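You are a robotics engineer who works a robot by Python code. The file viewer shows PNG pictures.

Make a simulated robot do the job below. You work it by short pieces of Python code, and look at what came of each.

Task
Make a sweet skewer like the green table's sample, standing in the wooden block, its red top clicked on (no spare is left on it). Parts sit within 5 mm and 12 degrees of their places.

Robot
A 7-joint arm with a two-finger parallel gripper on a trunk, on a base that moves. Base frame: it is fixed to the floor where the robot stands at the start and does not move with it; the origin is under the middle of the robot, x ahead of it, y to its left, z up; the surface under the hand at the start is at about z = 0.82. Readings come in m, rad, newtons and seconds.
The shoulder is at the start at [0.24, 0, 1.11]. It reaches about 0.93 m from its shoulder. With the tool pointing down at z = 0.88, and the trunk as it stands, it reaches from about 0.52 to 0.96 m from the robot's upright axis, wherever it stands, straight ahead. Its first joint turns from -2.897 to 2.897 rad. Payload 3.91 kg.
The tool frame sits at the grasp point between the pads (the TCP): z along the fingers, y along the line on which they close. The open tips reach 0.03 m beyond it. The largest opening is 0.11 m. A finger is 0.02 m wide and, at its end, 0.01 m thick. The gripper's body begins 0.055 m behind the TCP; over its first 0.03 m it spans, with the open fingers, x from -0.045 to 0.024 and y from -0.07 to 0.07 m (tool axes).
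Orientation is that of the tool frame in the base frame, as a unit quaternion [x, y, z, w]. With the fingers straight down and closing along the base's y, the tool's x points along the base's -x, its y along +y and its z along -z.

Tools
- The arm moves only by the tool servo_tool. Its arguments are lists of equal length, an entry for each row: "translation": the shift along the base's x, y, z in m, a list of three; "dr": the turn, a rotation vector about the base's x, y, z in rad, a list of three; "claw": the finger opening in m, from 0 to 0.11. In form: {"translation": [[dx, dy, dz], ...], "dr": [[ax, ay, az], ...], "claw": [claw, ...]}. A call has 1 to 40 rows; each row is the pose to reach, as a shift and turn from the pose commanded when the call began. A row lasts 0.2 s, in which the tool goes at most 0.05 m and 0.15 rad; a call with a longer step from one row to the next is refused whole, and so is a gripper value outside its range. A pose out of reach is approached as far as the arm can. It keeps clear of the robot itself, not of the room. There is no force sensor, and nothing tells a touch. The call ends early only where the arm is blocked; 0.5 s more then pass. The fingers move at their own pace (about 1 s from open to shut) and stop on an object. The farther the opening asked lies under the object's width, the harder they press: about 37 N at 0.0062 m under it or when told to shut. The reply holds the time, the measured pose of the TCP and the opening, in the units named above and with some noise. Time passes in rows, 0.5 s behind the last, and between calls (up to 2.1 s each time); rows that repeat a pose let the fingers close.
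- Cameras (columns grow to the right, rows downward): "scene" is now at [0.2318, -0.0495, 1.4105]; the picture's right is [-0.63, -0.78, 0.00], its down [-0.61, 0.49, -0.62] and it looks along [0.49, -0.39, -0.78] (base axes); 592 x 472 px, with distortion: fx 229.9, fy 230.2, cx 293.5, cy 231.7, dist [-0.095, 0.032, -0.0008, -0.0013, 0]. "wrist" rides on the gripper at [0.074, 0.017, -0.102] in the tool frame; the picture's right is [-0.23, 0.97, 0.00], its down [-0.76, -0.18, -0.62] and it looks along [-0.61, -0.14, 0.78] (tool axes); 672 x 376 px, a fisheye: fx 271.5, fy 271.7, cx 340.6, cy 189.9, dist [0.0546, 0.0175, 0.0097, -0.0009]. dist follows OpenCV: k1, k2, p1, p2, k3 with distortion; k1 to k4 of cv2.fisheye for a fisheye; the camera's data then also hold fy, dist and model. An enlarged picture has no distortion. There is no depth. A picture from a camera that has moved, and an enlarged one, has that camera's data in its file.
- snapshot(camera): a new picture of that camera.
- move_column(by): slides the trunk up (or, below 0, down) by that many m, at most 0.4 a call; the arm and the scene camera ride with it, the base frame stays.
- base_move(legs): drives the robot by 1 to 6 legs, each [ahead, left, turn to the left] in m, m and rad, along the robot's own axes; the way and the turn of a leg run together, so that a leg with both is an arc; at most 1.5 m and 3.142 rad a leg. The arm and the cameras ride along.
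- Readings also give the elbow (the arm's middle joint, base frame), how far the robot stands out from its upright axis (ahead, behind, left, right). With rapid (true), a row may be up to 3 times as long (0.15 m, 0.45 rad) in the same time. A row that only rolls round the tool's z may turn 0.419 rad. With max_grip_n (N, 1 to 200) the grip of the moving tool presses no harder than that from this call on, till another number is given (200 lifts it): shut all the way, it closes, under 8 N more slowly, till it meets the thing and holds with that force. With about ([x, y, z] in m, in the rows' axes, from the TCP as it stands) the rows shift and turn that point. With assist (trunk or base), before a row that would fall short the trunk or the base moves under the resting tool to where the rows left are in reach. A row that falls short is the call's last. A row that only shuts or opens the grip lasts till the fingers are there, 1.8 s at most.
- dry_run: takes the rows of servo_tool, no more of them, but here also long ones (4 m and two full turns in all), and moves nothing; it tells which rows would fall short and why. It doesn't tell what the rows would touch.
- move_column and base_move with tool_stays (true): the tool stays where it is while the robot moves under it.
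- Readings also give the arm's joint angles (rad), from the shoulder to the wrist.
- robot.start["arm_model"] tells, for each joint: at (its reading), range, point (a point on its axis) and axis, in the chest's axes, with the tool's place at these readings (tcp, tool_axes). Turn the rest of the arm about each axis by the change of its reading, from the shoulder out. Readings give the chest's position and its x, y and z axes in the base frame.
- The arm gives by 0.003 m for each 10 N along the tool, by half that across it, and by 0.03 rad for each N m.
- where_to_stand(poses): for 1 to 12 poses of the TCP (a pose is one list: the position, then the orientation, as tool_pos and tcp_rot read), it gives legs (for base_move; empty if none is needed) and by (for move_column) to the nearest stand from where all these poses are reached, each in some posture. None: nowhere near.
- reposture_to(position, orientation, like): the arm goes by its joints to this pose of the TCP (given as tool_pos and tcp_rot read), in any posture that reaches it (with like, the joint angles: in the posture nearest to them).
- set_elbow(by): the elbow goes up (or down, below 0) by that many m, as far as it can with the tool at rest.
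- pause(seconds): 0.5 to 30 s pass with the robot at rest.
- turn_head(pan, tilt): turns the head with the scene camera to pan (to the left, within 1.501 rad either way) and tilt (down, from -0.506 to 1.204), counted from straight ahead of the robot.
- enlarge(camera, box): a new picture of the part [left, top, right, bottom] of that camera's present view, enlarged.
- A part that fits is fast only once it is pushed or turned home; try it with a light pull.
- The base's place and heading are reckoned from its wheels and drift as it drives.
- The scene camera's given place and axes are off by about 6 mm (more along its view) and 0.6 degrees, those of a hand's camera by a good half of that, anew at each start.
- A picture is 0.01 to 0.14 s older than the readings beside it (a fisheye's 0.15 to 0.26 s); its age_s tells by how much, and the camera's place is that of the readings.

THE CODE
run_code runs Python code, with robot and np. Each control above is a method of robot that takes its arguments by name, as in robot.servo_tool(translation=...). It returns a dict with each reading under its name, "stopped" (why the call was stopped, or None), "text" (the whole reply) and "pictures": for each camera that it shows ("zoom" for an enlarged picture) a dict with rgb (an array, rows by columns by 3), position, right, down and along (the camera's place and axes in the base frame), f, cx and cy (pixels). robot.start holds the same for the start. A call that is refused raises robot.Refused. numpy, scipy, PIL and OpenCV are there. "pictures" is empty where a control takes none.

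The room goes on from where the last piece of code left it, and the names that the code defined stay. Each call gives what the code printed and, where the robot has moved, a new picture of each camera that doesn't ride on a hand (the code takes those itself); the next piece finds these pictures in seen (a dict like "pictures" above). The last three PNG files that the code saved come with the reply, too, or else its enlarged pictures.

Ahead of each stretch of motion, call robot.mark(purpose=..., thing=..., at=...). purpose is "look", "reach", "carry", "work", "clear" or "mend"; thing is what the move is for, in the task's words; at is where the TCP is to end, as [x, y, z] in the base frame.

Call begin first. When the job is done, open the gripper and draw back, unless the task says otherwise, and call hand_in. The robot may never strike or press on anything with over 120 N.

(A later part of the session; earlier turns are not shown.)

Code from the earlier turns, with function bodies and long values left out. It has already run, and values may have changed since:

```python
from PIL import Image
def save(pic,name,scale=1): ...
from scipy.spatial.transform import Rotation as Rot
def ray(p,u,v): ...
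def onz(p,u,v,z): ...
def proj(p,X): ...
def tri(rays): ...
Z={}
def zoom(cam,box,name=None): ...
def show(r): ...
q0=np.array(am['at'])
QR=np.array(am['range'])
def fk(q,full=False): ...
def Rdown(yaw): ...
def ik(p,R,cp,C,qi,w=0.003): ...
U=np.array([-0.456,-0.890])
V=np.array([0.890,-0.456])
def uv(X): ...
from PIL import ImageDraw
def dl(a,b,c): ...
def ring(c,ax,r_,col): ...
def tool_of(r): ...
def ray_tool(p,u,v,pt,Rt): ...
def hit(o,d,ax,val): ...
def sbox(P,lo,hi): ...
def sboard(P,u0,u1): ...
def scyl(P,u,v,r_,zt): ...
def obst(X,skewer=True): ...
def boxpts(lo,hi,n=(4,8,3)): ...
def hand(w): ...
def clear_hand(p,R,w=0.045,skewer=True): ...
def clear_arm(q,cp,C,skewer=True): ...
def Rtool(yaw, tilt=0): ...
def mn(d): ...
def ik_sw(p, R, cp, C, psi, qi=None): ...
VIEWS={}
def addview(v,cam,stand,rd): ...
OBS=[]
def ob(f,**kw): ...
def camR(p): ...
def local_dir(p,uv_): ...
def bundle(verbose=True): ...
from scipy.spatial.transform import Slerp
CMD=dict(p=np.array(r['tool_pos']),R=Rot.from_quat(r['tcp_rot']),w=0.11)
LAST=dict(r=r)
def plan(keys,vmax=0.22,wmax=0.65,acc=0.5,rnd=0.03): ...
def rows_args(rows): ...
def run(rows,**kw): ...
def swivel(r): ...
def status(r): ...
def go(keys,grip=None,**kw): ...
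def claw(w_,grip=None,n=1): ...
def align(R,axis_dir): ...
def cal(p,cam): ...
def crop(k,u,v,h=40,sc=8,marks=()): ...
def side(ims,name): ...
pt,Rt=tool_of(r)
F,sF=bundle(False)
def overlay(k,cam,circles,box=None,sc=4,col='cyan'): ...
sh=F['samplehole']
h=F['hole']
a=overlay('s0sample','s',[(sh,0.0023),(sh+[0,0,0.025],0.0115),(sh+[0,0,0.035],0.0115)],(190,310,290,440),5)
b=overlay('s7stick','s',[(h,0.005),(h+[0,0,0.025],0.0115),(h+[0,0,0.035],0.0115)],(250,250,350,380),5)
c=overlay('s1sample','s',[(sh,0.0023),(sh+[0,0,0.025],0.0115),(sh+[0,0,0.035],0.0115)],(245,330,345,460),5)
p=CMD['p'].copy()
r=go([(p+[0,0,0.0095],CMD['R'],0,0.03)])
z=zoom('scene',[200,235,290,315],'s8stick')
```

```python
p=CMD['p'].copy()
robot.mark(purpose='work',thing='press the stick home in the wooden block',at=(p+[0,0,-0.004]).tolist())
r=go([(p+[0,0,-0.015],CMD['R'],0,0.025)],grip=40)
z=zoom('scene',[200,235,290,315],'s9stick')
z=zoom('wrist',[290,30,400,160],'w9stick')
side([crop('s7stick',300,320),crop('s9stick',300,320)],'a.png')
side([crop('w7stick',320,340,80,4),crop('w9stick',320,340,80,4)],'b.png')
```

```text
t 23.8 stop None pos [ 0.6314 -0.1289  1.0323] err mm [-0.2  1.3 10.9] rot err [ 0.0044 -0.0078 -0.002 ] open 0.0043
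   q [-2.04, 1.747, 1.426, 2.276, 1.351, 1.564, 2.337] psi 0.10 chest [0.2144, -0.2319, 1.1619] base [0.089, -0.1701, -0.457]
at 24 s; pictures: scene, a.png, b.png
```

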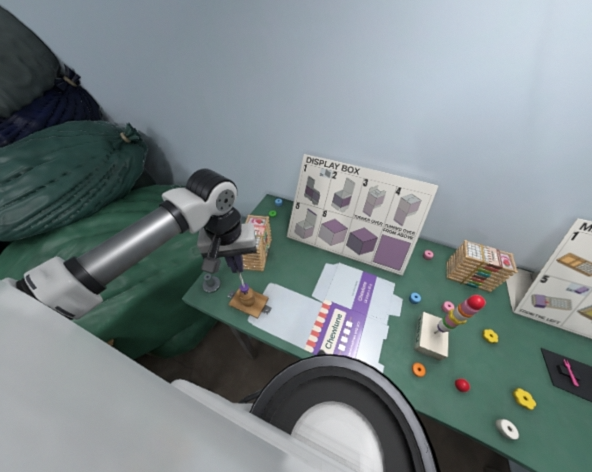

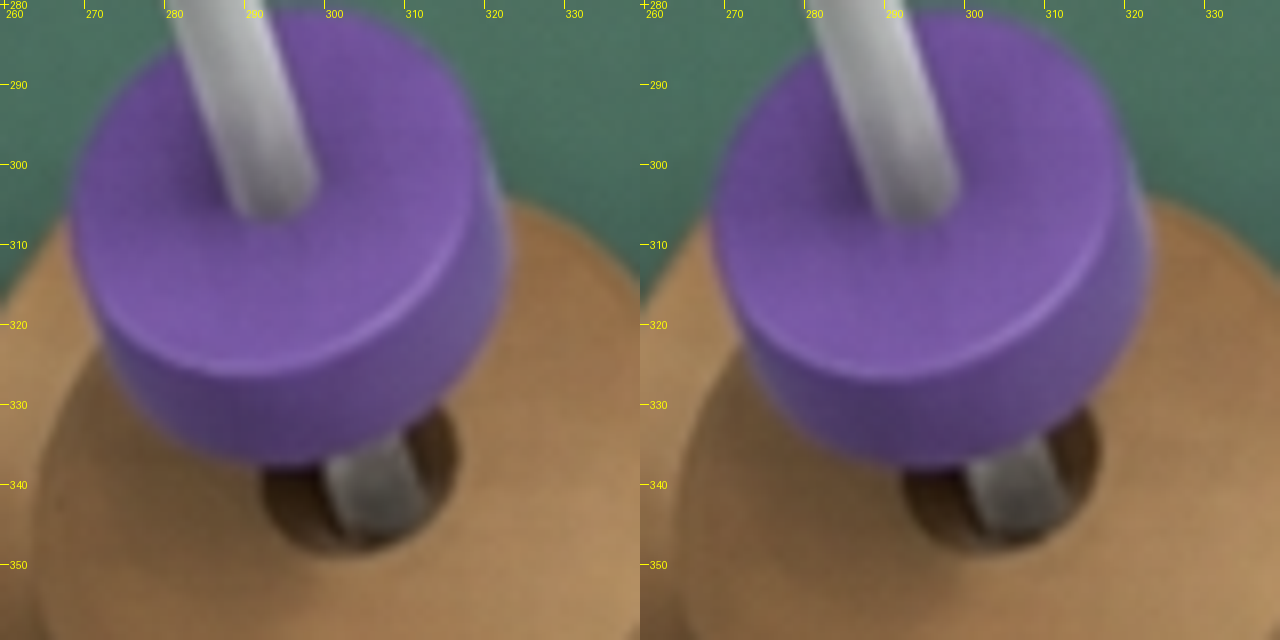

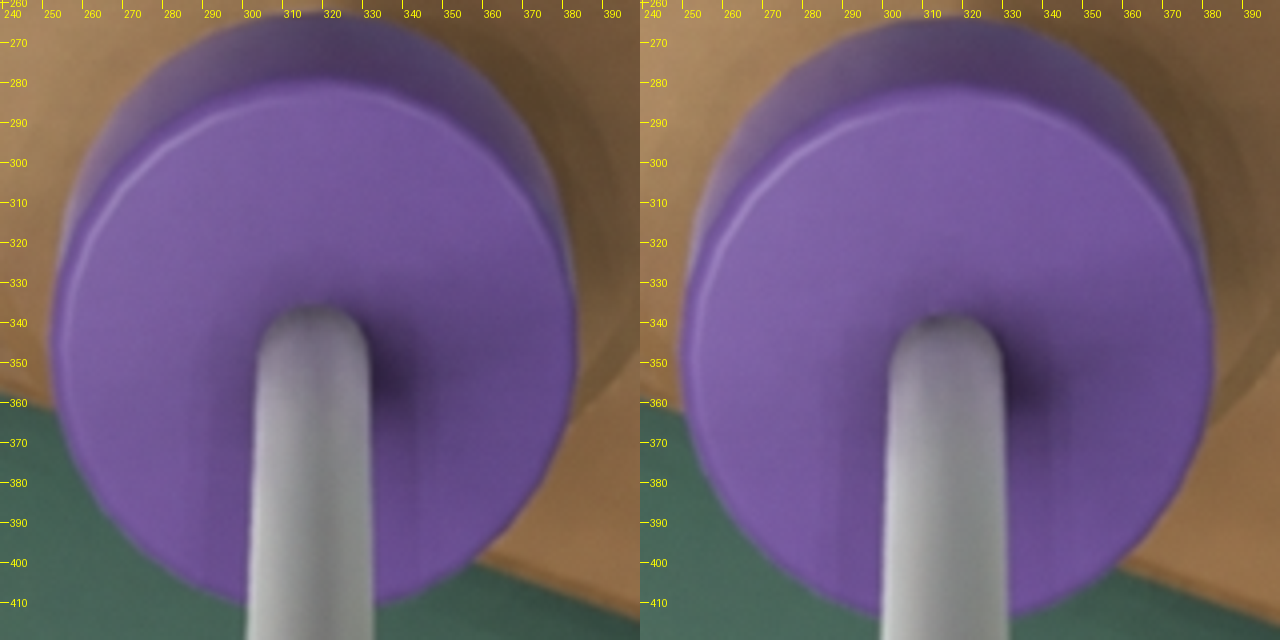

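```python
p=CMD['p'].copy()
robot.mark(purpose='clear',thing='stick',at=[p[0],p[1],1.11])
rows=np.array([np.r_[p+[0,0,0.005],0,0,0,0.0],np.r_[p+[0,0,0.0105],0,0,0,0.0],np.r_[p+[0,0,0.0105],0,0,0,0.045]])
r=run(rows)
addview('w10','w',2,r);addview('s10','s',2,r)
z=zoom('wrist',[270,20,440,260],'w10stick');save(z,'a.png')
p=CMD['p'].copy()
r=go([([p[0],p[1],1.11],CMD['R'],0.045)])
robot.mark(purpose='reach',thing='first white sweet (elbow up to clear the sample)',at=CMD['p'].tolist())
r=robot.set_elbow(by=0.19);status(r);print(r['elbow'],r['text'])
addview('w11','w',2,r);addview('s11','s',2,r)
z=zoom('wrist',[280,30,400,160],'w11stick');save(z,'b.png')
z=zoom('scene',[185,215,305,315],'s11stick');save(z,'c.png')
```

```text
t 25.1 stop None pos [ 0.6329 -0.1304  1.0319] err mm [ 1.3 -0.2 -0. ] rot err [-0.0001  0.002  -0.006 ] open 0.0454
   q [-2.037, 1.749, 1.422, 2.271, 1.339, 1.569, 2.339] psi 0.10 chest [0.215, -0.2321, 1.1613] base [0.089, -0.1701, -0.457]
t 26.4 stop None pos [ 0.6327 -0.1303  1.1086] err mm [ 1.1 -0.1 -1.4] rot err [ 0.002   0.0001 -0.006 ] open 0.0454
   q [-2.033, 1.829, 1.244, 2.197, 1.171, 1.674, 2.36] psi 0.09 chest [0.2149, -0.2321, 1.1614] base [0.089, -0.1701, -0.457]
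t 26.8 stop None pos [ 0.6324 -0.1302  1.1087] err mm [ 0.8  0.  -1.3] rot err [ 0.002   0.0001 -0.006 ] open 0.0454
   q [-2.035, 1.829, 1.244, 2.197, 1.171, 1.674, 2.36] psi 0.09 chest [0.2149, -0.2321, 1.1614] base [0.089, -0.1701, -0.457]
[0.3366, 0.0694, 1.2643] clock: 26.8
tool_pos: [0.6324, -0.1302, 1.1087]
tcp_rot: [-0.047, 0.999, 0.001, 0.0]
opening: 0.0454
joint angles: [-2.035, 1.829, 1.244, 2.197, 1.171, 1.674, 2.36]
elbow: [0.3366, 0.0694, 1.2643]
out of reach, approached as far as the arm can: row 1
trunk travel left (down, up): [-0.677, 0.006]
robot x, y, heading: [0.089, -0.1701, -0.457]
stands out: [0.52, 0.34, 0.393, 0.34]
chest position: [0.2149, -0.2321, 1.1614]
chest axes: [[0.8963, -0.4435, 0.0], [0.4435, 0.8963, 0.0], [0.0, 0.0, 1.0]]
head pan, tilt: [0.401, 0.85]
at 27 s; pictures: scene, a.png, b.png, c.png
```

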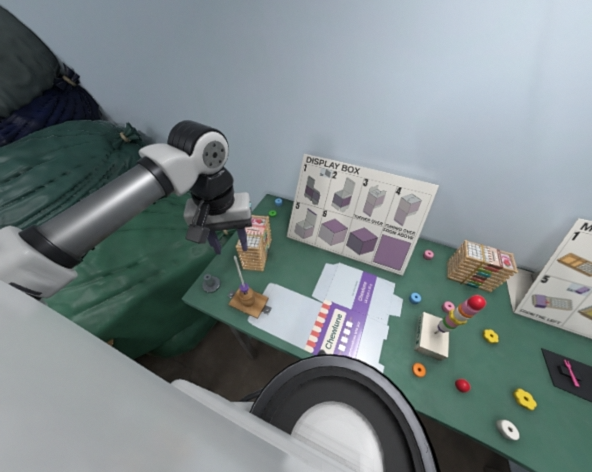

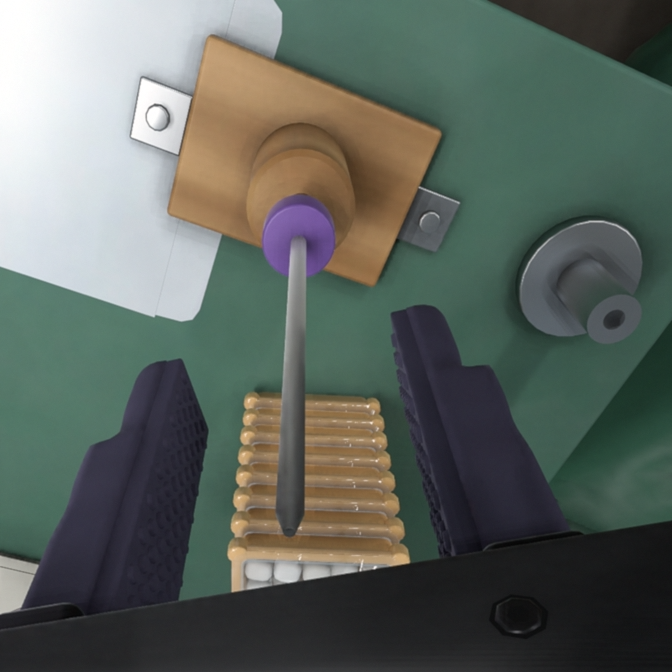

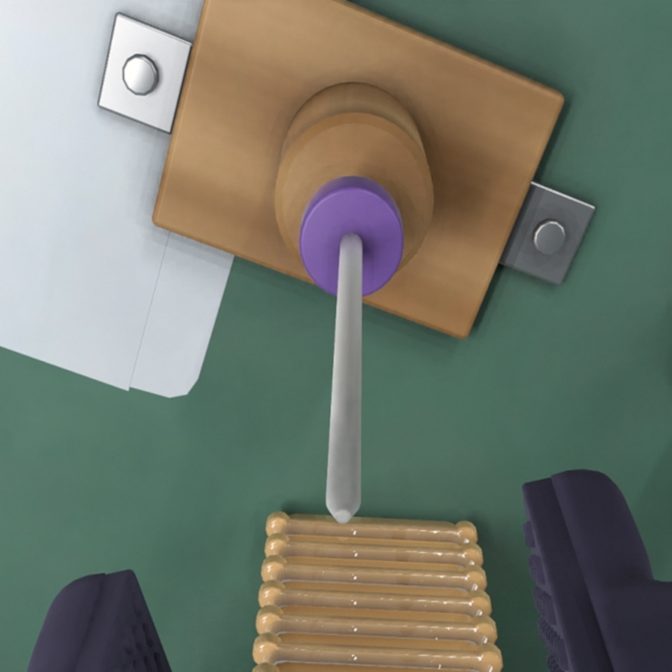

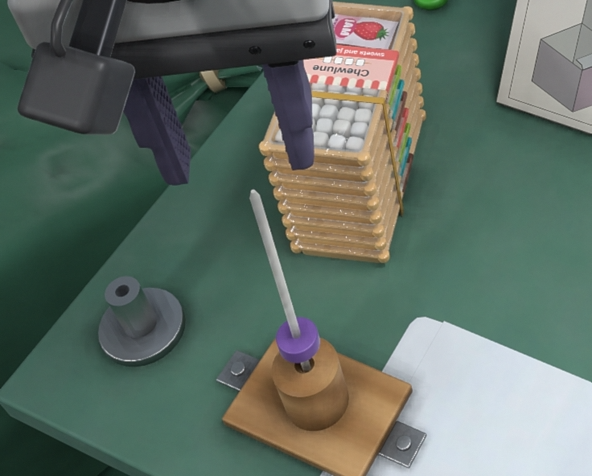

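```python
ob('tipB',w10stick=(289,531),w11stick=(343,517),s11stick=(254,193))
ob('stopB',w10stick=(299,244),w11stick=(351,245),s11stick=(296,334))
ob('screwL',w10stick=(430,222),w11stick=(549,237),s11stick=(237,369));ob('screwR',w10stick=(158,117),w11stick=(140,74),s11stick=(404,442))
ob('pc2',w10stick=(155,316),w11stick=(129,389),s11stick=(445,323));ob('slFR',w10stick=(237,551),s11stick=(364,159));ob('slFL',w10stick=(400,555),s11stick=(266,148))
F,sF=bundle()
for f in('tipB','stopB','hole','white1','pc2'): print(f,F[f],sF[f])
def chest(r): return np.array(r['chest position']),np.array(r['chest axes']).T
cp,C=chest(r);qn=np.array(r['joint angles'])
for psi in(-0.2,0.09,0.3,0.5,0.7,0.9):
    q,e,ps=ik_sw(CMD['p'],CMD['R'].as_matrix(),cp,C,psi,qn);print(psi,q.round(2),round(e,4),round(ps,2),fk(q,True)[2][3])
```

```text
w [ 0.0002  0.003   0.0041  0.0031 -0.0024  0.0003] [0.0003 0.0006 0.0008 0.0021 0.0022 0.0017]
s [ 0.0023 -0.0032 -0.0037  0.0116 -0.0086  0.0045] [0.0013 0.0014 0.0012 0.0021 0.0022 0.0018]
stands [[-0.0012  0.0031 -0.0002 -0.0001  0.0008 -0.0025]
 [-0.002  -0.0019 -0.0002 -0.0002  0.0005 -0.0007]]
g [ 0.0093  0.0295  0.0224  0.046   0.0253 -0.0619]
rms 0.6886236261284905 [(('fLf', 'w3stick'), np.float64(4.3))]
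tipB [ 0.6366 -0.1319  1.049 ] [0.0008 0.0003 0.0014]
stopB [ 0.6339 -0.1292  0.9134] [0.0009 0.0005 0.0027]
hole [ 0.6334 -0.1281  0.8759] [0.0006 0.0005 0.0013]
white1 [ 0.289  -0.7145  0.8379] [0.0017 0.0035 0.0046]
pc2 [ 0.6912 -0.2087  0.8154] [0.0008 0.0007 0.0015]
-0.2 [-1.94  1.59  1.12  2.2   1.28  1.92  2.27] 0.0 -0.2 [-0.0008  0.3468  0.0212]
0.09 [-2.04  1.83  1.24  2.2   1.17  1.68  2.36] 0.0 0.09 [-0.0266  0.3232  0.102 ]
0.3 [-2.1   2.01  1.32  2.2   1.08  1.51  2.44] 0.0 0.3 [-0.0328  0.2962  0.1596]
0.5 [-2.14  2.16  1.38  2.2   0.98  1.37  2.53] 0.0 0.48 [-0.0294  0.2671  0.2068]
0.7 [-2.14  2.16  1.38  2.2   0.98  1.37  2.53] 0.0005 0.48 [-0.0298  0.2669  0.2068]
0.9 [-2.14  2.16  1.38  2.2   0.98  1.37  2.53] 0.0009 0.48 [-0.0303  0.2666  0.2069]
at 27 s; pictures: none, as the robot has not moved
```

```python
for f in('samplered','samplehole','srBL','srFL','srBR','bdBL','bdBR','slBL','slBR','slFL','slFR','green','pink2','white2','pink1','orange','red','yel1'): print(f,F[f],uv(F[f]))
TZ=0.816
def obst(X,skewer=True):
    P=np.stack([X[:,:2]@U,X[:,:2]@V,X[:,2]],1)
    o=dict(wall=1.085-P[:,1],board1=sboard(P-[0,0.010,0],-0.178,0.244),board2=sboard(P-[0,0.01,0],0.572,1.01),
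      stackR=sbox(P,(0.381,0.940,0.7),(0.519,1.012,0.947)),sample=scyl(P,0.342,0.726,0.018,1.058),sblock=sbox(P,(0.305,0.675,0.7),(0.378,0.777,0.854)))
    a=np.arctan2(0.0186,0.0615);c,s_=np.cos(a),np.sin(a);Q=P-[-0.236,0.787,0]
    o['stackL']=sbox(np.stack([c*Q[:,0]+s_*Q[:,1],-s_*Q[:,0]+c*Q[:,1],Q[:,2]],1),(-0.037,-0.070,0.7),(0.037,0.070,0.946))
    if skewer: o['skewer']=scyl(P,-0.174,0.622,0.018,1.052)
    return o
SH=np.array([0.3045,-0.2765])
def pol(r_,th,z): return np.array([SH[0]+r_*np.cos(th),SH[1]+r_*np.sin(th),z])
def check(rows,psi=None,skewer=True,arm=True,dry=True):
    worst={};cp,C=chest(LAST['r']);q=np.array(LAST['r']['joint angles']);psi=swivel(LAST['r']) if psi is None else psi
    for i,row in enumerate(rows):
        R=(Rot.from_rotvec(row[3:6])*CMD['R']).as_matrix()
        cl={'hand-'+k:v for k,v in clear_hand(row[:3],R,max(row[6],0.03),skewer).items()}
        if arm:
            q,e,ps=ik_sw(row[:3],R,cp,C,psi,q);cl.update({'arm-'+k:v for k,v in clear_arm(q,cp,C,True).items()})
        for k,v in cl.items():
            if k not in worst or v<worst[k][0]: worst[k]=(round(v,3),i)
    print(len(rows),'rows; clearances',{k:v for k,v in worst.items() if v[0]<0.06})
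    if dry: print(robot.dry_run(**rows_args(rows))['text'])
def arc(th0,th1,r0,r1,z,R0_,R1_,w_,step=0.3):
    n=max(int(abs(th1-th0)/step),1);sl=Slerp([0,1],Rot.concatenate([R0_,R1_]))
    return [(pol(r0+(r1-r0)*t,th0+(th1-th0)*t,z),sl(t),w_) for t in np.linspace(0,1,n+1)]
LAST['r']=r
Rw=Rdown(-0.2);hov=np.r_[F['white1'][:2],0.96]
keys=arc(0.1,-1.35,0.35,0.37,1.118,CMD['R'],Rw,0.05)+[(np.r_[hov[:2]+[0.005,0.01],1.06],Rw,0.05),(hov,Rw,0.05)]
rows=plan(keys,rnd=0.05);check(rows)
```

```text
samplered [ 0.4913 -0.635   1.0401] [0.3411 0.7268 1.0401]
samplehole [ 0.4905 -0.634   0.8549] [0.3406 0.7257 0.8549]
srBL [ 0.7226 -0.8031  0.9443] [0.3853 1.0093 0.9443]
srFL [ 0.6679 -0.7758  0.9412] [0.3859 0.9482 0.9412]
srBR [ 0.6614 -0.9184  0.9453] [0.5157 1.0074 0.9453]
bdBL [ 0.8843 -0.2526  0.8202] [-0.1784  0.9022  0.8202]
bdBR [ 0.6906 -0.6272  0.82  ] [0.2433 0.9006 0.82  ]
slBL [ 0.8795 -0.129   0.9422] [-0.2863  0.8415  0.9422]
slBR [ 0.8679 -0.1924  0.9415] [-0.2245  0.8601  0.9415]
slFL [ 0.7502 -0.1045  0.9417] [-0.2491  0.7154  0.9417]
slFR [ 0.7387 -0.1675  0.9411] [-0.1878  0.7338  0.9411]
green [ 1.0118 -0.1986  0.8259] [-0.2846  0.9911  0.8259]
pink2 [ 0.7616 -0.7487  0.8364] [0.3191 1.0192 0.8364]
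white2 [ 0.5711 -0.8231  0.8377] [0.4722 0.8836 0.8377]
pink1 [ 0.5675 -0.7236  0.838 ] [0.3852 0.8351 0.838 ]
orange [ 0.4142 -0.5716  0.8252] [0.3198 0.6293 0.8252]
red [ 0.3705 -0.6646  0.8254] [0.4226 0.6328 0.8254]
yel1 [ 0.3367 -0.7973  0.8284] [0.5561 0.6632 0.8284]
22 rows; clearances {'hand-sample': (0.03, 12), 'hand-skewer': (0.029, 0)}
every row is in reach
at 27 s; pictures: scene
```

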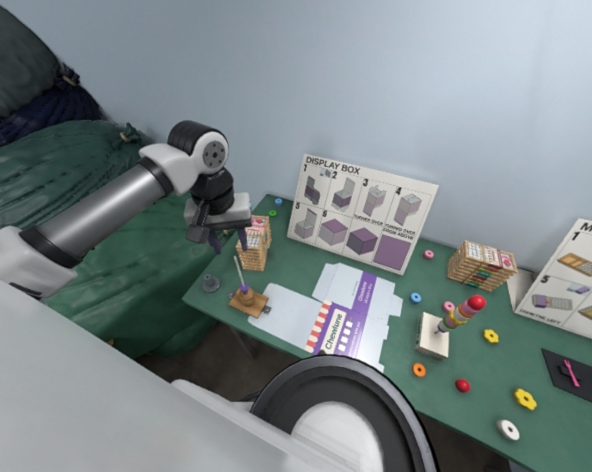

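```python
hov=np.r_[F['white1'][:2],1.03]
keys=arc(0.1,-1.30,0.35,0.37,1.118,CMD['R'],Rw,0.05)+[(np.r_[hov[:2]+[0.01,0.015],1.09],Rw,0.05),(hov,Rw,0.05)]
rows=plan(keys,rnd=0.05);check(rows,dry=False)
robot.mark(purpose='reach',thing='first white sweet',at=hov.tolist())
r=run(rows);print(r['elbow'])
r=robot.set_elbow(by=0.17);LAST['r']=r;status(r);print(r['elbow'],[l for l in r['text'].split('\n') if 'reach' in l])
addview('w12','w',2,r);addview('s12','s',2,r)
Z['w12']=robot.snapshot(camera='wrist')['pictures']['wrist'];save(Z['w12'],'a.png',2)
def zoom_at(cam,X,name,half=45,base=None):
    P=base or robot.snapshot(camera=cam)['pictures'][cam];u,v=proj(cal(P,cam[0]),X);H,W_=P['rgb'].shape[:2]
    u=int(np.clip(round(u),half,W_-half-1));v=int(np.clip(round(v),half,H-half-1))
    return zoom(cam,[u-half,v-half,u+half,v+half],name)
z=zoom_at('wrist',F['white1'],'w12white',50,Z['w12']);save(z,'b.png');print(proj(cal(z,'w'),F['white1']))
```

```text
21 rows; clearances {'hand-sample': (0.03, 12), 'hand-skewer': (0.029, 0)}
t 31.4 stop None pos [ 0.2895 -0.7143  1.0296] err mm [ 0.5  0.2 -0.4] rot err [ 0.     -0.     -0.0003] open 0.0493
   q [0.113, 1.854, 1.552, 2.016, 1.307, 1.468, 0.766] psi 0.23 chest [0.2146, -0.2314, 1.1632] base [0.089, -0.1701, -0.457]
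[0.5765, -0.4911, 1.2618]
t 32.5 stop None pos [ 0.2896 -0.7141  1.0301] err mm [0.6 0.4 0.1] rot err [ 0.     -0.     -0.0023] open 0.0493
   q [0.141, 2.159, 1.759, 2.016, 1.082, 1.182, 0.883] psi 0.59 chest [0.2146, -0.2313, 1.1632] base [0.089, -0.1701, -0.457]
[0.5367, -0.4756, 1.3553] ['out of reach, approached as far as the arm can: row 1']
[334.5964 364.1021]
at 33 s; pictures: scene, a.png, b.png
```

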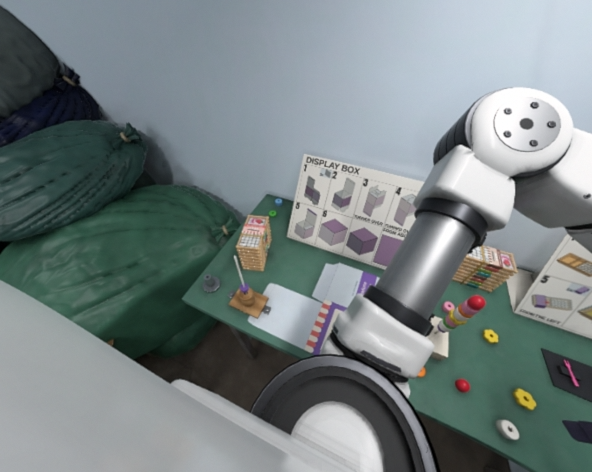

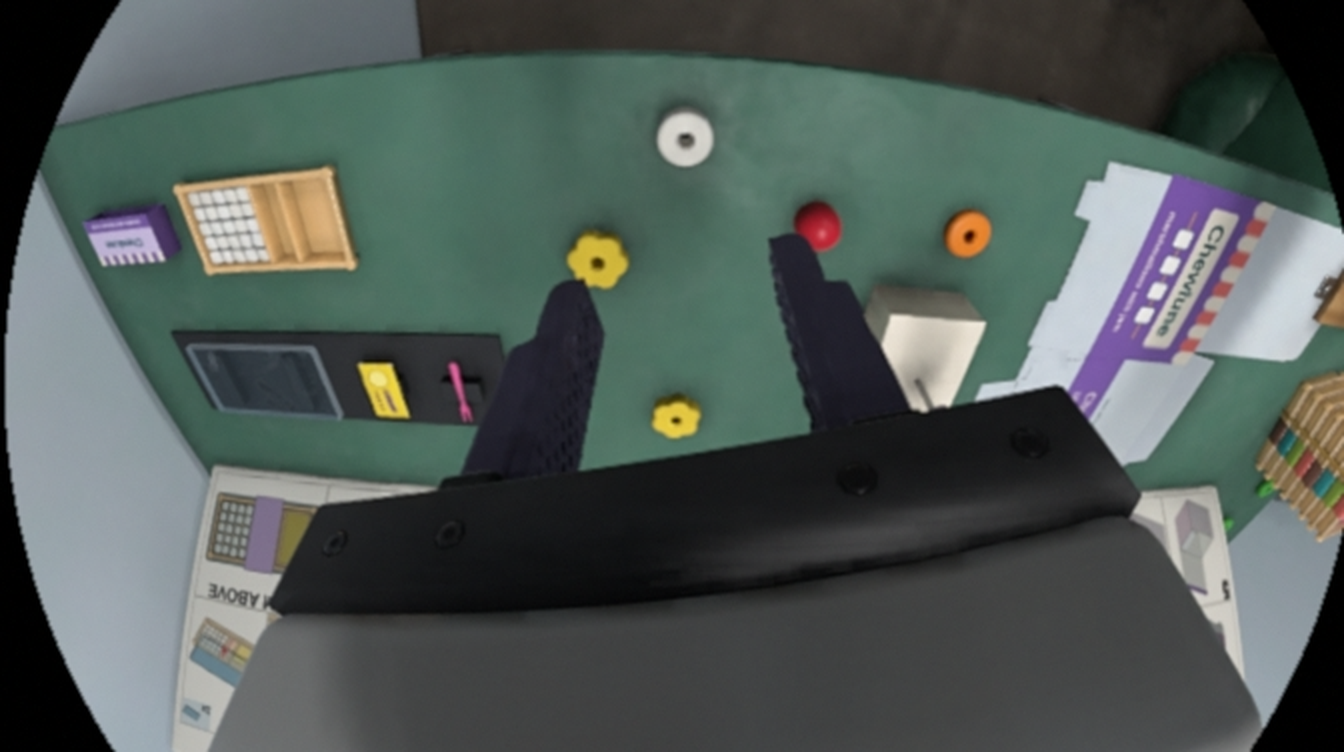

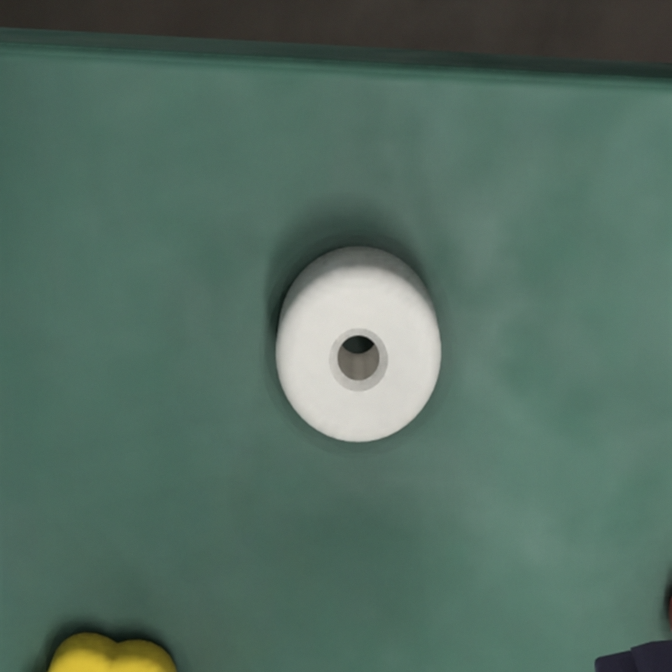

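```python
ob('white1',w12white=(359,359))
z=zoom('wrist',[265,100,375,230],'w12yel');save(z,'a.png');print(proj(cal(z,'w'),[F['yel1'],F['yel2']]))
z=zoom('wrist',[385,85,515,215],'w12red');save(z,'b.png');print(proj(cal(z,'w'),[F['red'],F['orange'],F['samplehole'],F['sblkA']]))
```

```text
[[211.4791 178.143 ]
 [417.7796 572.7378]]
[[ 89.3472 203.465 ]
 [456.2844 205.8703]
 [311.1747 538.518 ]
 [482.4774 404.7942]]
at 33 s; pictures: a.png, b.png
```

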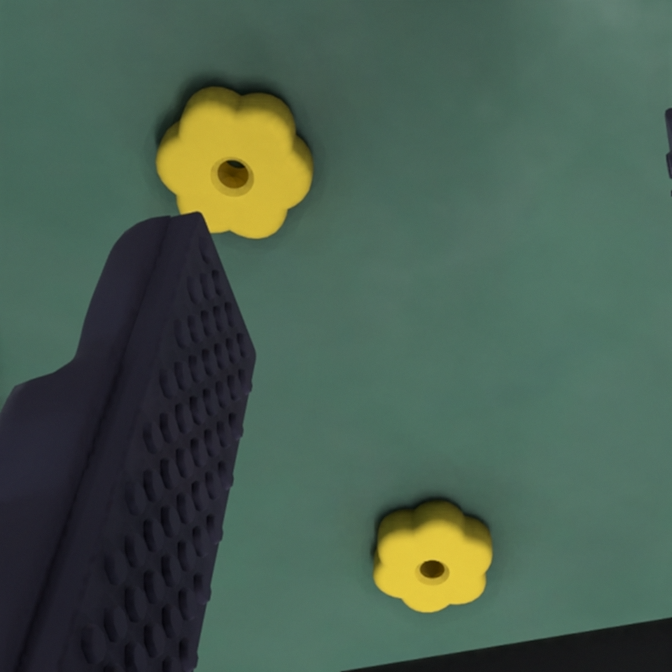

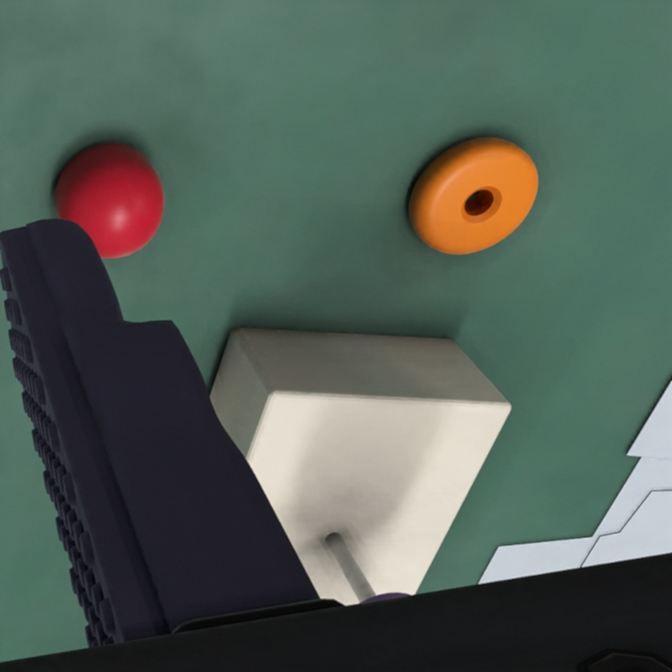

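```python
ob('yel1',w12yel=(232,176));ob('yel2',w12yel=(432,572));ob('red',w12red=(109,200));ob('orange',w12red=(482,203));ob('samplehole',w12red=(333,539));ob('sblkA',w12red=(510,405))
F,sF=bundle()
for f in('white1','yel1','yel2','red','orange','samplehole','pc2','pc1','tipB','hole'): print(f,F[f],sF[f],uv(F[f]))
zz=cal(Z['w12white'],'w');c=onz(zz,359,359,F['white1'][2]);print(c,'dia',np.linalg.norm(onz(zz,277,355,0.833)-onz(zz,441,355,0.833)),'hole',np.linalg.norm(onz(zz,337,357,0.835)-onz(zz,380,357,0.835)),np.linalg.norm(onz(zz,330,357,0.837)-onz(zz,388,357,0.837)))
pg=np.r_[c[:2],0.851]
rows=plan([(np.r_[c[:2],0.90],Rw,0.046),(pg,Rw,0.044,0.1)]);check(rows,psi=0.5)
```

```text
w [ 0.0006  0.003   0.0042  0.0036 -0.0058  0.0013] [0.0003 0.0006 0.0008 0.002  0.0016 0.001 ]
s [ 0.0011 -0.0027 -0.0026  0.012  -0.0071  0.0056] [0.0011 0.0012 0.0011 0.002  0.0017 0.0011]
stands [[-0.0008  0.003  -0.0001 -0.0004  0.0006 -0.0024]
 [-0.0014 -0.0011 -0.0004 -0.0007  0.0005 -0.0012]]
g [ 0.0093  0.0295  0.0221  0.0463  0.0254 -0.0616]
rms 0.695383356360288 [(('fLf', 'w3stick'), np.float64(4.3))]
white1 [ 0.2891 -0.7104  0.841 ] [0.0008 0.0007 0.002 ] [0.5005 0.5812 0.841 ]
yel1 [ 0.336  -0.7915  0.8332] [0.0011 0.0011 0.0024] [0.5512 0.6599 0.8332]
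yel2 [ 0.4745 -0.8034  0.8324] [0.0015 0.0011 0.002 ] [0.4987 0.7887 0.8324]
red [ 0.3698 -0.6606  0.8292] [0.0009 0.0007 0.0016] [0.4193 0.6303 0.8292]
orange [ 0.4132 -0.568   0.8298] [0.0009 0.0008 0.0014] [0.3171 0.6268 0.8298]
samplehole [ 0.489  -0.63    0.8589] [0.0009 0.0007 0.0012] [0.3378 0.7225 0.8589]
pc2 [ 0.6902 -0.2087  0.8173] [0.0007 0.0006 0.0013] [-0.129   0.7094  0.8173]
pc1 [ 0.5634 -0.1413  0.8172] [0.0007 0.0005 0.0015] [-0.1312  0.5659  0.8172]
tipB [ 0.6365 -0.1318  1.0491] [0.0008 0.0003 0.0014] [-0.173   0.6266  1.0491]
hole [ 0.633  -0.1283  0.8772] [0.0006 0.0004 0.0012] [-0.1745  0.6218  0.8772]
[ 0.2891 -0.7101  0.841 ] dia 0.030095060304451093 hole 0.00784383445246937 0.010508562846178692
8 rows; clearances {'arm-sample': (0.051, 7)}
every row is in reach
at 33 s; pictures: scene
```

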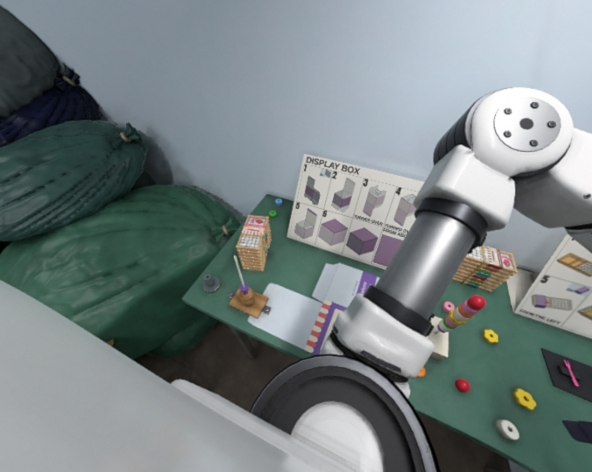

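```python
robot.mark(purpose='reach',thing='first white sweet',at=[c[0],c[1],0.854])
r=go([(np.r_[c[:2],0.89],Rw,0.046)])
addview('w13','w',2,r);addview('s13','s',2,r)
z=zoom_at('wrist',F['white1'],'w13white',70);save(z,'a.png');print(proj(cal(z,'w'),F['white1']))
z=zoom('scene',[455,370,565,465],'s13white');save(z,'b.png');print(proj(cal(z,'s'),F['white1']))
```

```text
t 34.2 stop None pos [ 0.2894 -0.7097  0.8908] err mm [0.3 0.4 0.8] rot err [ 0.0064  0.0034 -0.0003] open 0.0465
   q [0.197, 1.799, 1.906, 2.028, 1.497, 1.175, 0.71] psi 0.37 chest [0.2144, -0.2311, 1.1621] base [0.089, -0.1701, -0.457]
[336.7672 358.9855]
[303.0484 295.123 ]
at 34 s; pictures: scene, a.png, b.png
```

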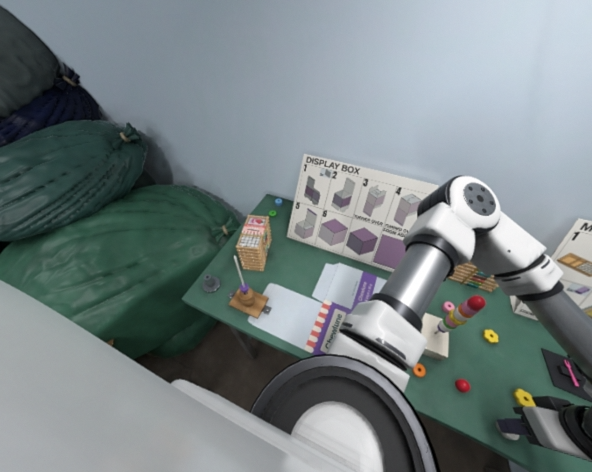

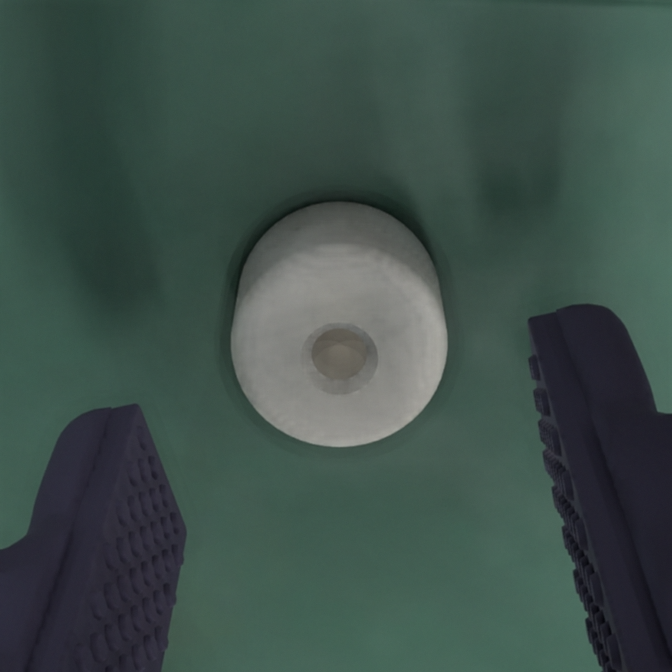

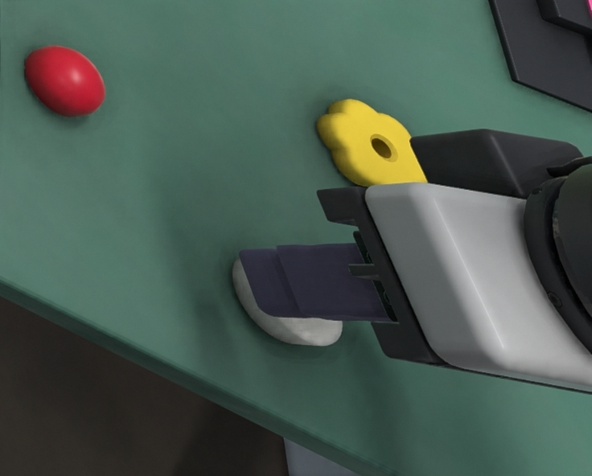

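```python
ob('white1',w13white=(340,358))
def jac(q):
    p,R,pts,axs=fk(q,True);return np.vstack([np.cross(axs,p-pts).T,axs.T]),p,R
def simq(q,rows,R_start,cp,C,Wt=np.ones(7),k=0.0,qrest=q0,sub=2):
    q=np.array(q,float);out=[]
    p_prev,R_prev=fk(q)
    for row in rows:
        pl=C.T@(row[:3]-cp);Rl=C.T@(Rot.from_rotvec(row[3:6])*R_start).as_matrix()
        dv=Rot.from_matrix(Rl@R_prev.T).as_rotvec()
        for s_ in range(1,sub+1):
            pt_=p_prev+(pl-p_prev)*s_/sub;Rt_=Rot.from_rotvec(dv*s_/sub).as_matrix()@R_prev
            for it in range(3):
                J,p,R=jac(q);e=np.r_[pt_-p,Rot.from_matrix(Rt_@R.T).as_rotvec()]
                Jp=(J*Wt).T@np.linalg.inv((J*Wt)@J.T+1e-6*np.eye(6));dq=Jp@e
                if it==0: dq+=k/sub*(np.eye(7)-Jp@J)@(qrest-q)
                q=np.clip(q+dq,QR[:,0],QR[:,1])
        p_prev,R_prev=pl,Rl;out.append(q.copy())
    return np.array(out)
cp,C=chest(r)
qa=[0.141, 2.159, 1.759, 2.016, 1.082, 1.182, 0.883]
rowsA=np.array([np.r_[0.2894,-0.71,z_,0,0,0,0] for z_ in np.linspace(1.03,0.89,7)[1:]])
qb=[-2.035, 1.829, 1.244, 2.197, 1.171, 1.674, 2.36]
sv=dict(CMD);CMD.update(p=np.array([0.6316,-0.1302,1.11]),R=Rdown(0.1));rowsB=plan(keys,rnd=0.05);CMD.update(sv)
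for k in(0,0.02,0.05,0.1,0.2):
    A=simq(qa,rowsA,Rw,cp,C,k=k)[-1];B=simq(qb,rowsB,Rdown(0.1),cp,C,k=k)[-1]
    print(k,A.round(3),round(swivel({'joint angles':A}),2),B.round(3),round(swivel({'joint angles':B}),2))
print('now',mn(clear_arm(np.array(r['joint angles']),cp,C)))
for psi in(0.2,0.3,0.37):
    q,e,ps=ik_sw([0.289,-0.71,0.854],Rw.as_matrix(),cp,C,psi,np.array(r['joint angles']));print(psi,mn(clear_arm(q,cp,C)))
```

```text
0 [0.277 1.975 2.05  2.03  1.372 0.984 0.735] 0.6 [0.134 2.093 1.713 2.011 1.136 1.241 0.848] 0.52
0.02 [0.253 1.93  2.009 2.03  1.409 1.033 0.725] 0.54 [0.132 2.078 1.702 2.011 1.147 1.255 0.841] 0.5
0.05 [0.224 1.867 1.958 2.03  1.457 1.101 0.714] 0.46 [0.128 2.045 1.679 2.011 1.172 1.286 0.828] 0.46
0.1 [0.19  1.777 1.89  2.03  1.52  1.196 0.705] 0.35 [0.12  1.957 1.62  2.011 1.236 1.368 0.795] 0.35
0.2 [0.154 1.649 1.802 2.03  1.603 1.329 0.704] 0.19 [0.118 1.895 1.579 2.011 1.279 1.427 0.775] 0.28
now ('sample', 0.06)
0.2 ('sample', 0.009)
0.3 ('sample', 0.024)
0.37 ('sample', 0.034)
at 34 s; pictures: none, as the robot has not moved
```

```python
F,sF=bundle(False);print(F['white1'],sF['white1'])
def err_now(): return np.array(LAST['r']['tool_pos'])-CMD['p']
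c=onz(cal(Z['w13white'],'w'),340,358,F['white1'][2]);print(c)
pg=np.r_[c[:2],0.854]-err_now()*0.5
robot.mark(purpose='reach',thing='first white sweet',at=pg.tolist())
r=go([(pg,Rw,0.044)])
addview('w14','w',2,r)
z=zoom('wrist',[270,60,420,210],'w14white');save(z,'a.png')
r=claw(0.0,grip=12)
addview('w15','w',2,r);r15=r
z=zoom('wrist',[270,60,420,210],'w15white');save(z,'b.png')
print(mn(clear_arm(np.array(r['joint angles']),cp,C)))
```

```text
[ 0.2891 -0.7101  0.841 ] [0.0007 0.0005 0.0018]
[ 0.2891 -0.7099  0.841 ]
t 35.4 stop None pos [ 0.2881 -0.7084  0.8537] err mm [-0.9  1.8  0.1] rot err [-0.002   0.0002  0.0017] open 0.044
   q [0.22, 1.749, 1.972, 2.012, 1.576, 1.131, 0.684] psi 0.37 chest [0.2144, -0.2311, 1.162] base [0.089, -0.1701, -0.457]
t 39.2 stop None pos [ 0.2881 -0.7084  0.8538] err mm [-0.9  1.8  0.2] rot err [-0.002   0.0002  0.0017] open 0.0276
   q [0.22, 1.749, 1.97, 2.012, 1.576, 1.131, 0.684] psi 0.37 chest [0.2144, -0.2311, 1.162] base [0.089, -0.1701, -0.457]
('sample', 0.036)
at 39 s; pictures: scene, a.png, b.png
```

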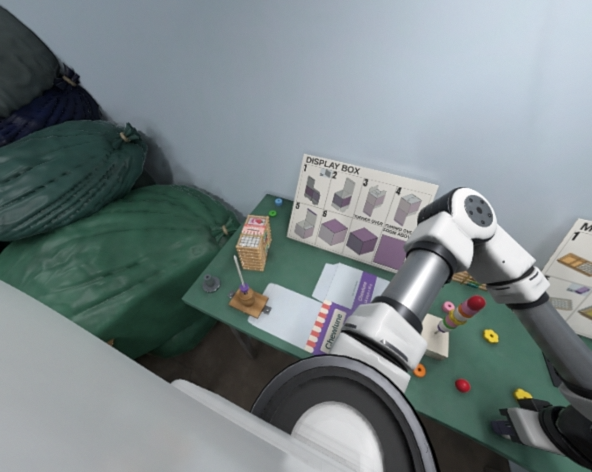

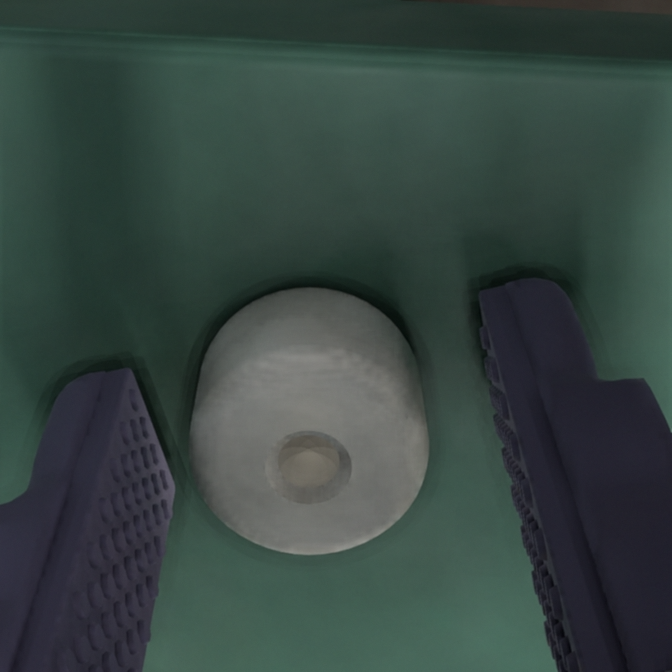

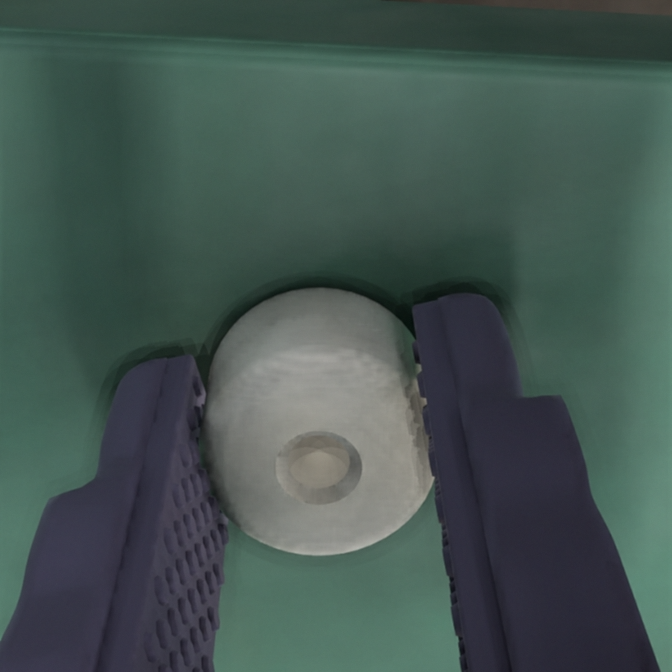

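```python
ob('white1',w14white=(309,467))
F,sF=bundle(False);print(F['white1'],F['tipB'])
pt,Rt=tool_of(r15)
hole_t=hit(*ray_tool(cal(Z['w15white'],'w'),319,468,pt,Rt),2,pt[2]-F['white1'][2]);print(hole_t)
Rb=Rdown(0.1);tip=F['tipB'].copy()
off=Rb.apply(hole_t);hov=np.r_[tip[:2]-off[:2],1.123]
p=CMD['p'].copy()
keys=[(np.r_[p[:2],1.02],Rw,0),(np.r_[p[:2]+[0.012,0.02],1.10],Rw,0)]+arc(-1.30,0.1,0.37,0.35,1.125,Rw,Rb,0)+[(hov,Rb,0)]
rows=plan(keys,rnd=0.05);check(rows,psi=0.25)
robot.mark(purpose='carry',thing='first white sweet to the stick',at=hov.tolist())
r=run(rows)
addview('w16','w',2,r);addview('s16','s',2,r)
z=zoom('wrist',[270,60,420,210],'w16');save(z,'a.png');print(proj(cal(z,'w'),tip))
z=zoom('scene',[195,215,285,305],'s16');save(z,'b.png');print(proj(cal(z,'s'),tip))
```

```text
[ 0.2875 -0.7093  0.8387] [ 0.6373 -0.132   1.0412]
[-0.0001  0.0004  0.0151]
25 rows; clearances {'hand-sample': (0.037, 11), 'hand-skewer': (0.041, 24), 'arm-sample': (0.023, 0)}
every row is in reach
t 44.6 stop None pos [ 0.638  -0.1292  1.1245] err mm [0.8 3.2 1.5] rot err [-0.0019 -0.0021 -0.002 ] open 0.0275
   q [-2.011, 1.819, 1.208, 2.159, 1.161, 1.719, 2.358] psi 0.06 chest [0.2146, -0.231, 1.162] base [0.089, -0.1701, -0.457]
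[302.2696 244.7138]
[273.1195 213.091 ]
at 45 s; pictures: scene, a.png, b.png
```

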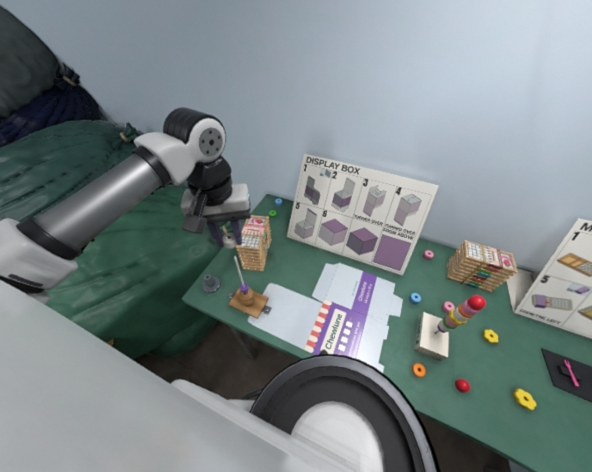

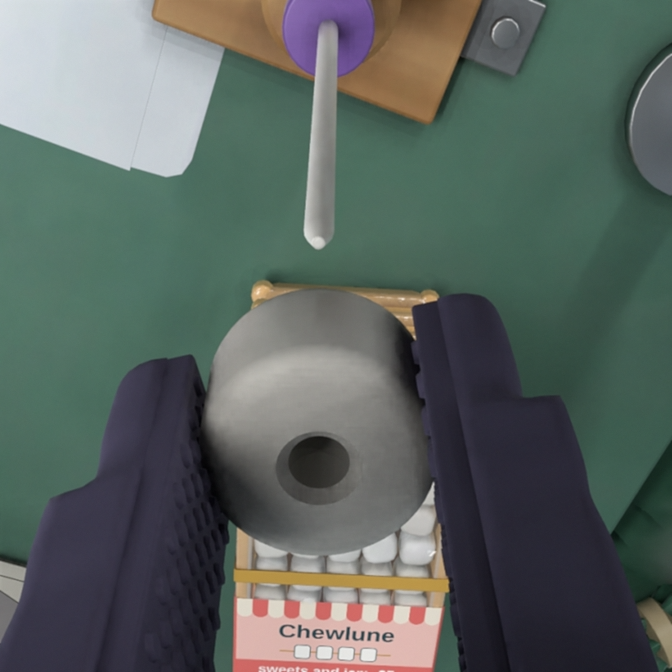

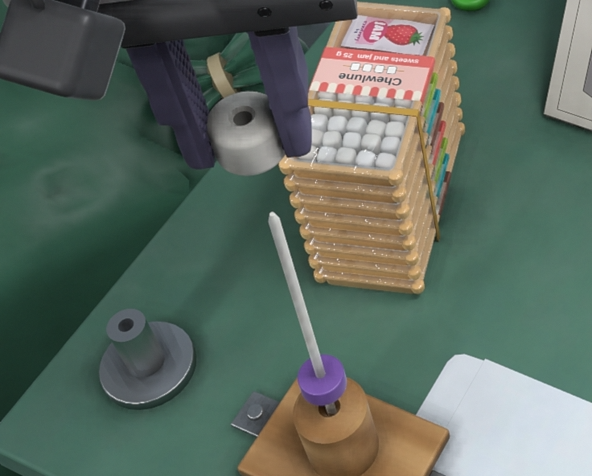

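```python
rr=robot.snapshot(camera='wrist');print(rr['text'],rr.keys());P=rr['pictures']['wrist'];print(P['position'],Z['w16']['position'],P['age_s'],Z['w16']['age_s'])
z=zoom('wrist',[270,60,420,210],'w16b');print(z['position'],z['along'],Z['w16']['along'])
side([crop('w16',318,243),crop('w16b',318,243)],'a.png')
F,sF=bundle()
for f in('white1','tipB','hole'): print(f,F[f],sF[f])
```

```text
taken dict_keys(['stopped', 'text', 'taken', 'pictures'])
[ 0.5637 -0.1199  1.2257] [ 0.5637 -0.1199  1.2257] 0.176 0.176
[ 0.5637 -0.1199  1.2257] [ 0.6198 -0.081  -0.7805] [ 0.6198 -0.081  -0.7805]
w [ 0.0006  0.003   0.0041  0.0036 -0.0058  0.0014] [0.0003 0.0005 0.0008 0.0019 0.0015 0.0009]
s [ 0.0011 -0.0027 -0.0026  0.0119 -0.0071  0.0057] [0.0011 0.0012 0.001  0.002  0.0017 0.001 ]
stands [[-0.0008  0.0029 -0.0001 -0.0005  0.0006 -0.0024]
 [-0.0014 -0.0011 -0.0004 -0.0007  0.0005 -0.0011]]
g [ 0.0093  0.0295  0.0221  0.0463  0.0254 -0.0616]
rms 0.6951869531500736 [(('fLf', 'w3stick'), np.float64(4.3))]
white1 [ 0.2891 -0.71    0.8417] [0.0007 0.0004 0.0016]
tipB [ 0.6364 -0.1318  1.0492] [0.0008 0.0003 0.0014]
hole [ 0.633  -0.1282  0.8772] [0.0006 0.0004 0.0012]
at 45 s; pictures: a.png
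```

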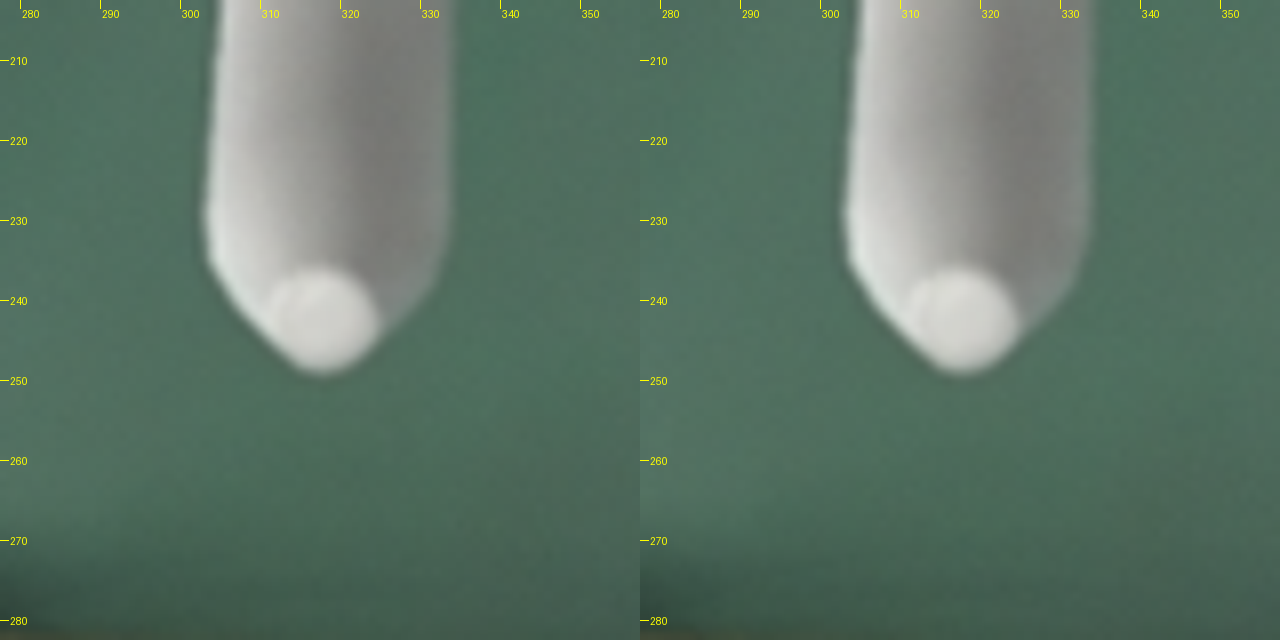

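```python
# fixed wrist camera pose in the tool frame (mean over the views) 
ts=[];Rs_=[]
for f,k,v,_ in OBS:
    if v[0]=='w':
        pt,Rt=VIEWS[v]['tool'];ts.append(Rt.inv().apply(Z[k]['position']-pt));Rs_.append(Rt.inv().as_matrix()@camR(Z[k]))
TC=np.mean(ts,0);RC=Rot.from_matrix(np.array(Rs_)).mean();print(TC,np.std(ts,0))
def tool_from_pic(z):
    R=Rot.from_matrix(camR(z))*RC.inv();return np.array(z['position'])-R.apply(TC),R
def rel(k,hole_px,hole_tz,tip_px,tip_z=1.049):
    zz=cal(Z[k],'w');pt,Rt=tool_from_pic(Z[k])
    h=hit(*ray_tool(zz,*hole_px,pt,Rt),2,hole_tz);t=onz(zz,*tip_px,tip_z)
    print('tool(pic)',pt,'hole in tool',h,'tip',t);return h,t,pt,Rt
h,t,pt,Rt=rel('w16',(319.5,468),0.0125,(317.5,242.5))
hw=pt+Rt.apply(h);print('wrist: tip-hole',t-hw)
zs=cal(Z['s16'],'s');print('scene: tip-hole',onz(zs,273,215,1.049)-onz(zs,243,117,hw[2]),onz(zs,273,215,1.049))
print('tri hole',tri([ray(cal(Z['w16'],'w'),319.5,468),ray(zs,243,117)]),'tri tip',tri([ray(cal(Z['w16'],'w'),317.5,242.5),ray(zs,273,215)]))
print('screwL',onz(cal(Z['w16'],'w'),505,32,F['screwL'][2]),F['screwL'])
```

```text
[ 0.0742  0.0171 -0.1025] [0.001  0.0008 0.0007]
tool(pic) [ 0.6394 -0.1296  1.1234] hole in tool [-0.0008 -0.      0.0125] tip [ 0.6367 -0.1294  1.049 ]
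wrist: tip-hole [-0.0036  0.0001 -0.0619]
scene: tip-hole [-0.0032  0.0001 -0.0619] [ 0.636  -0.1315  1.049 ]
tri hole (array([ 0.6434, -0.13  ,  1.1061]), [2.123721095070279e-05, 2.1237210950666044e-05]) tri tip (array([ 0.6387, -0.13  ,  1.0448]), [0.00046271623822590814, 0.0004627162382258042])
screwL [ 0.6621 -0.0708  0.8224] [ 0.6616 -0.0734  0.8224]
at 45 s; pictures: none, as the robot has not moved
```

```python
def thread(dxy,z_in,z_end,depth_end,lean,purpose_thing,v=0.05):
    p=CMD['p'].copy();a=np.r_[p[:2]+dxy,z_in];b=np.r_[a[:2]+lean*depth_end,z_end]
    robot.mark(purpose='carry',thing=purpose_thing,at=b.tolist())
    return go([(a,CMD['R'],0,0.08),(a+(b-a)*min(0.016/(z_in-z_end),0.9),CMD['R'],0,0.03),(b,CMD['R'],0,v)],rnd=0.006)
lean=(F['hole'][:2]-F['tipB'][:2])/0.172;print(lean)
r=thread(np.array([-0.0034,0.0]),1.091,1.012,0.06,lean,'first white sweet onto the stick',v=0.07)
z=zoom('wrist',[270,60,420,260],'w17');save(z,'a.png')
z=zoom('scene',[195,215,285,305],'s17');save(z,'b.png')
```

```text
[-0.0203  0.0205]
t 47.3 stop None pos [ 0.634  -0.1301  1.0128] err mm [1.4 1.1 0.8] rot err [ 0.0001 -0.002   0.    ] open 0.0275
   q [-2.028, 1.693, 1.457, 2.278, 1.405, 1.576, 2.325] psi 0.06 chest [0.2148, -0.2311, 1.1611] base [0.089, -0.1701, -0.457]
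at 47 s; pictures: scene, a.png, b.png
```

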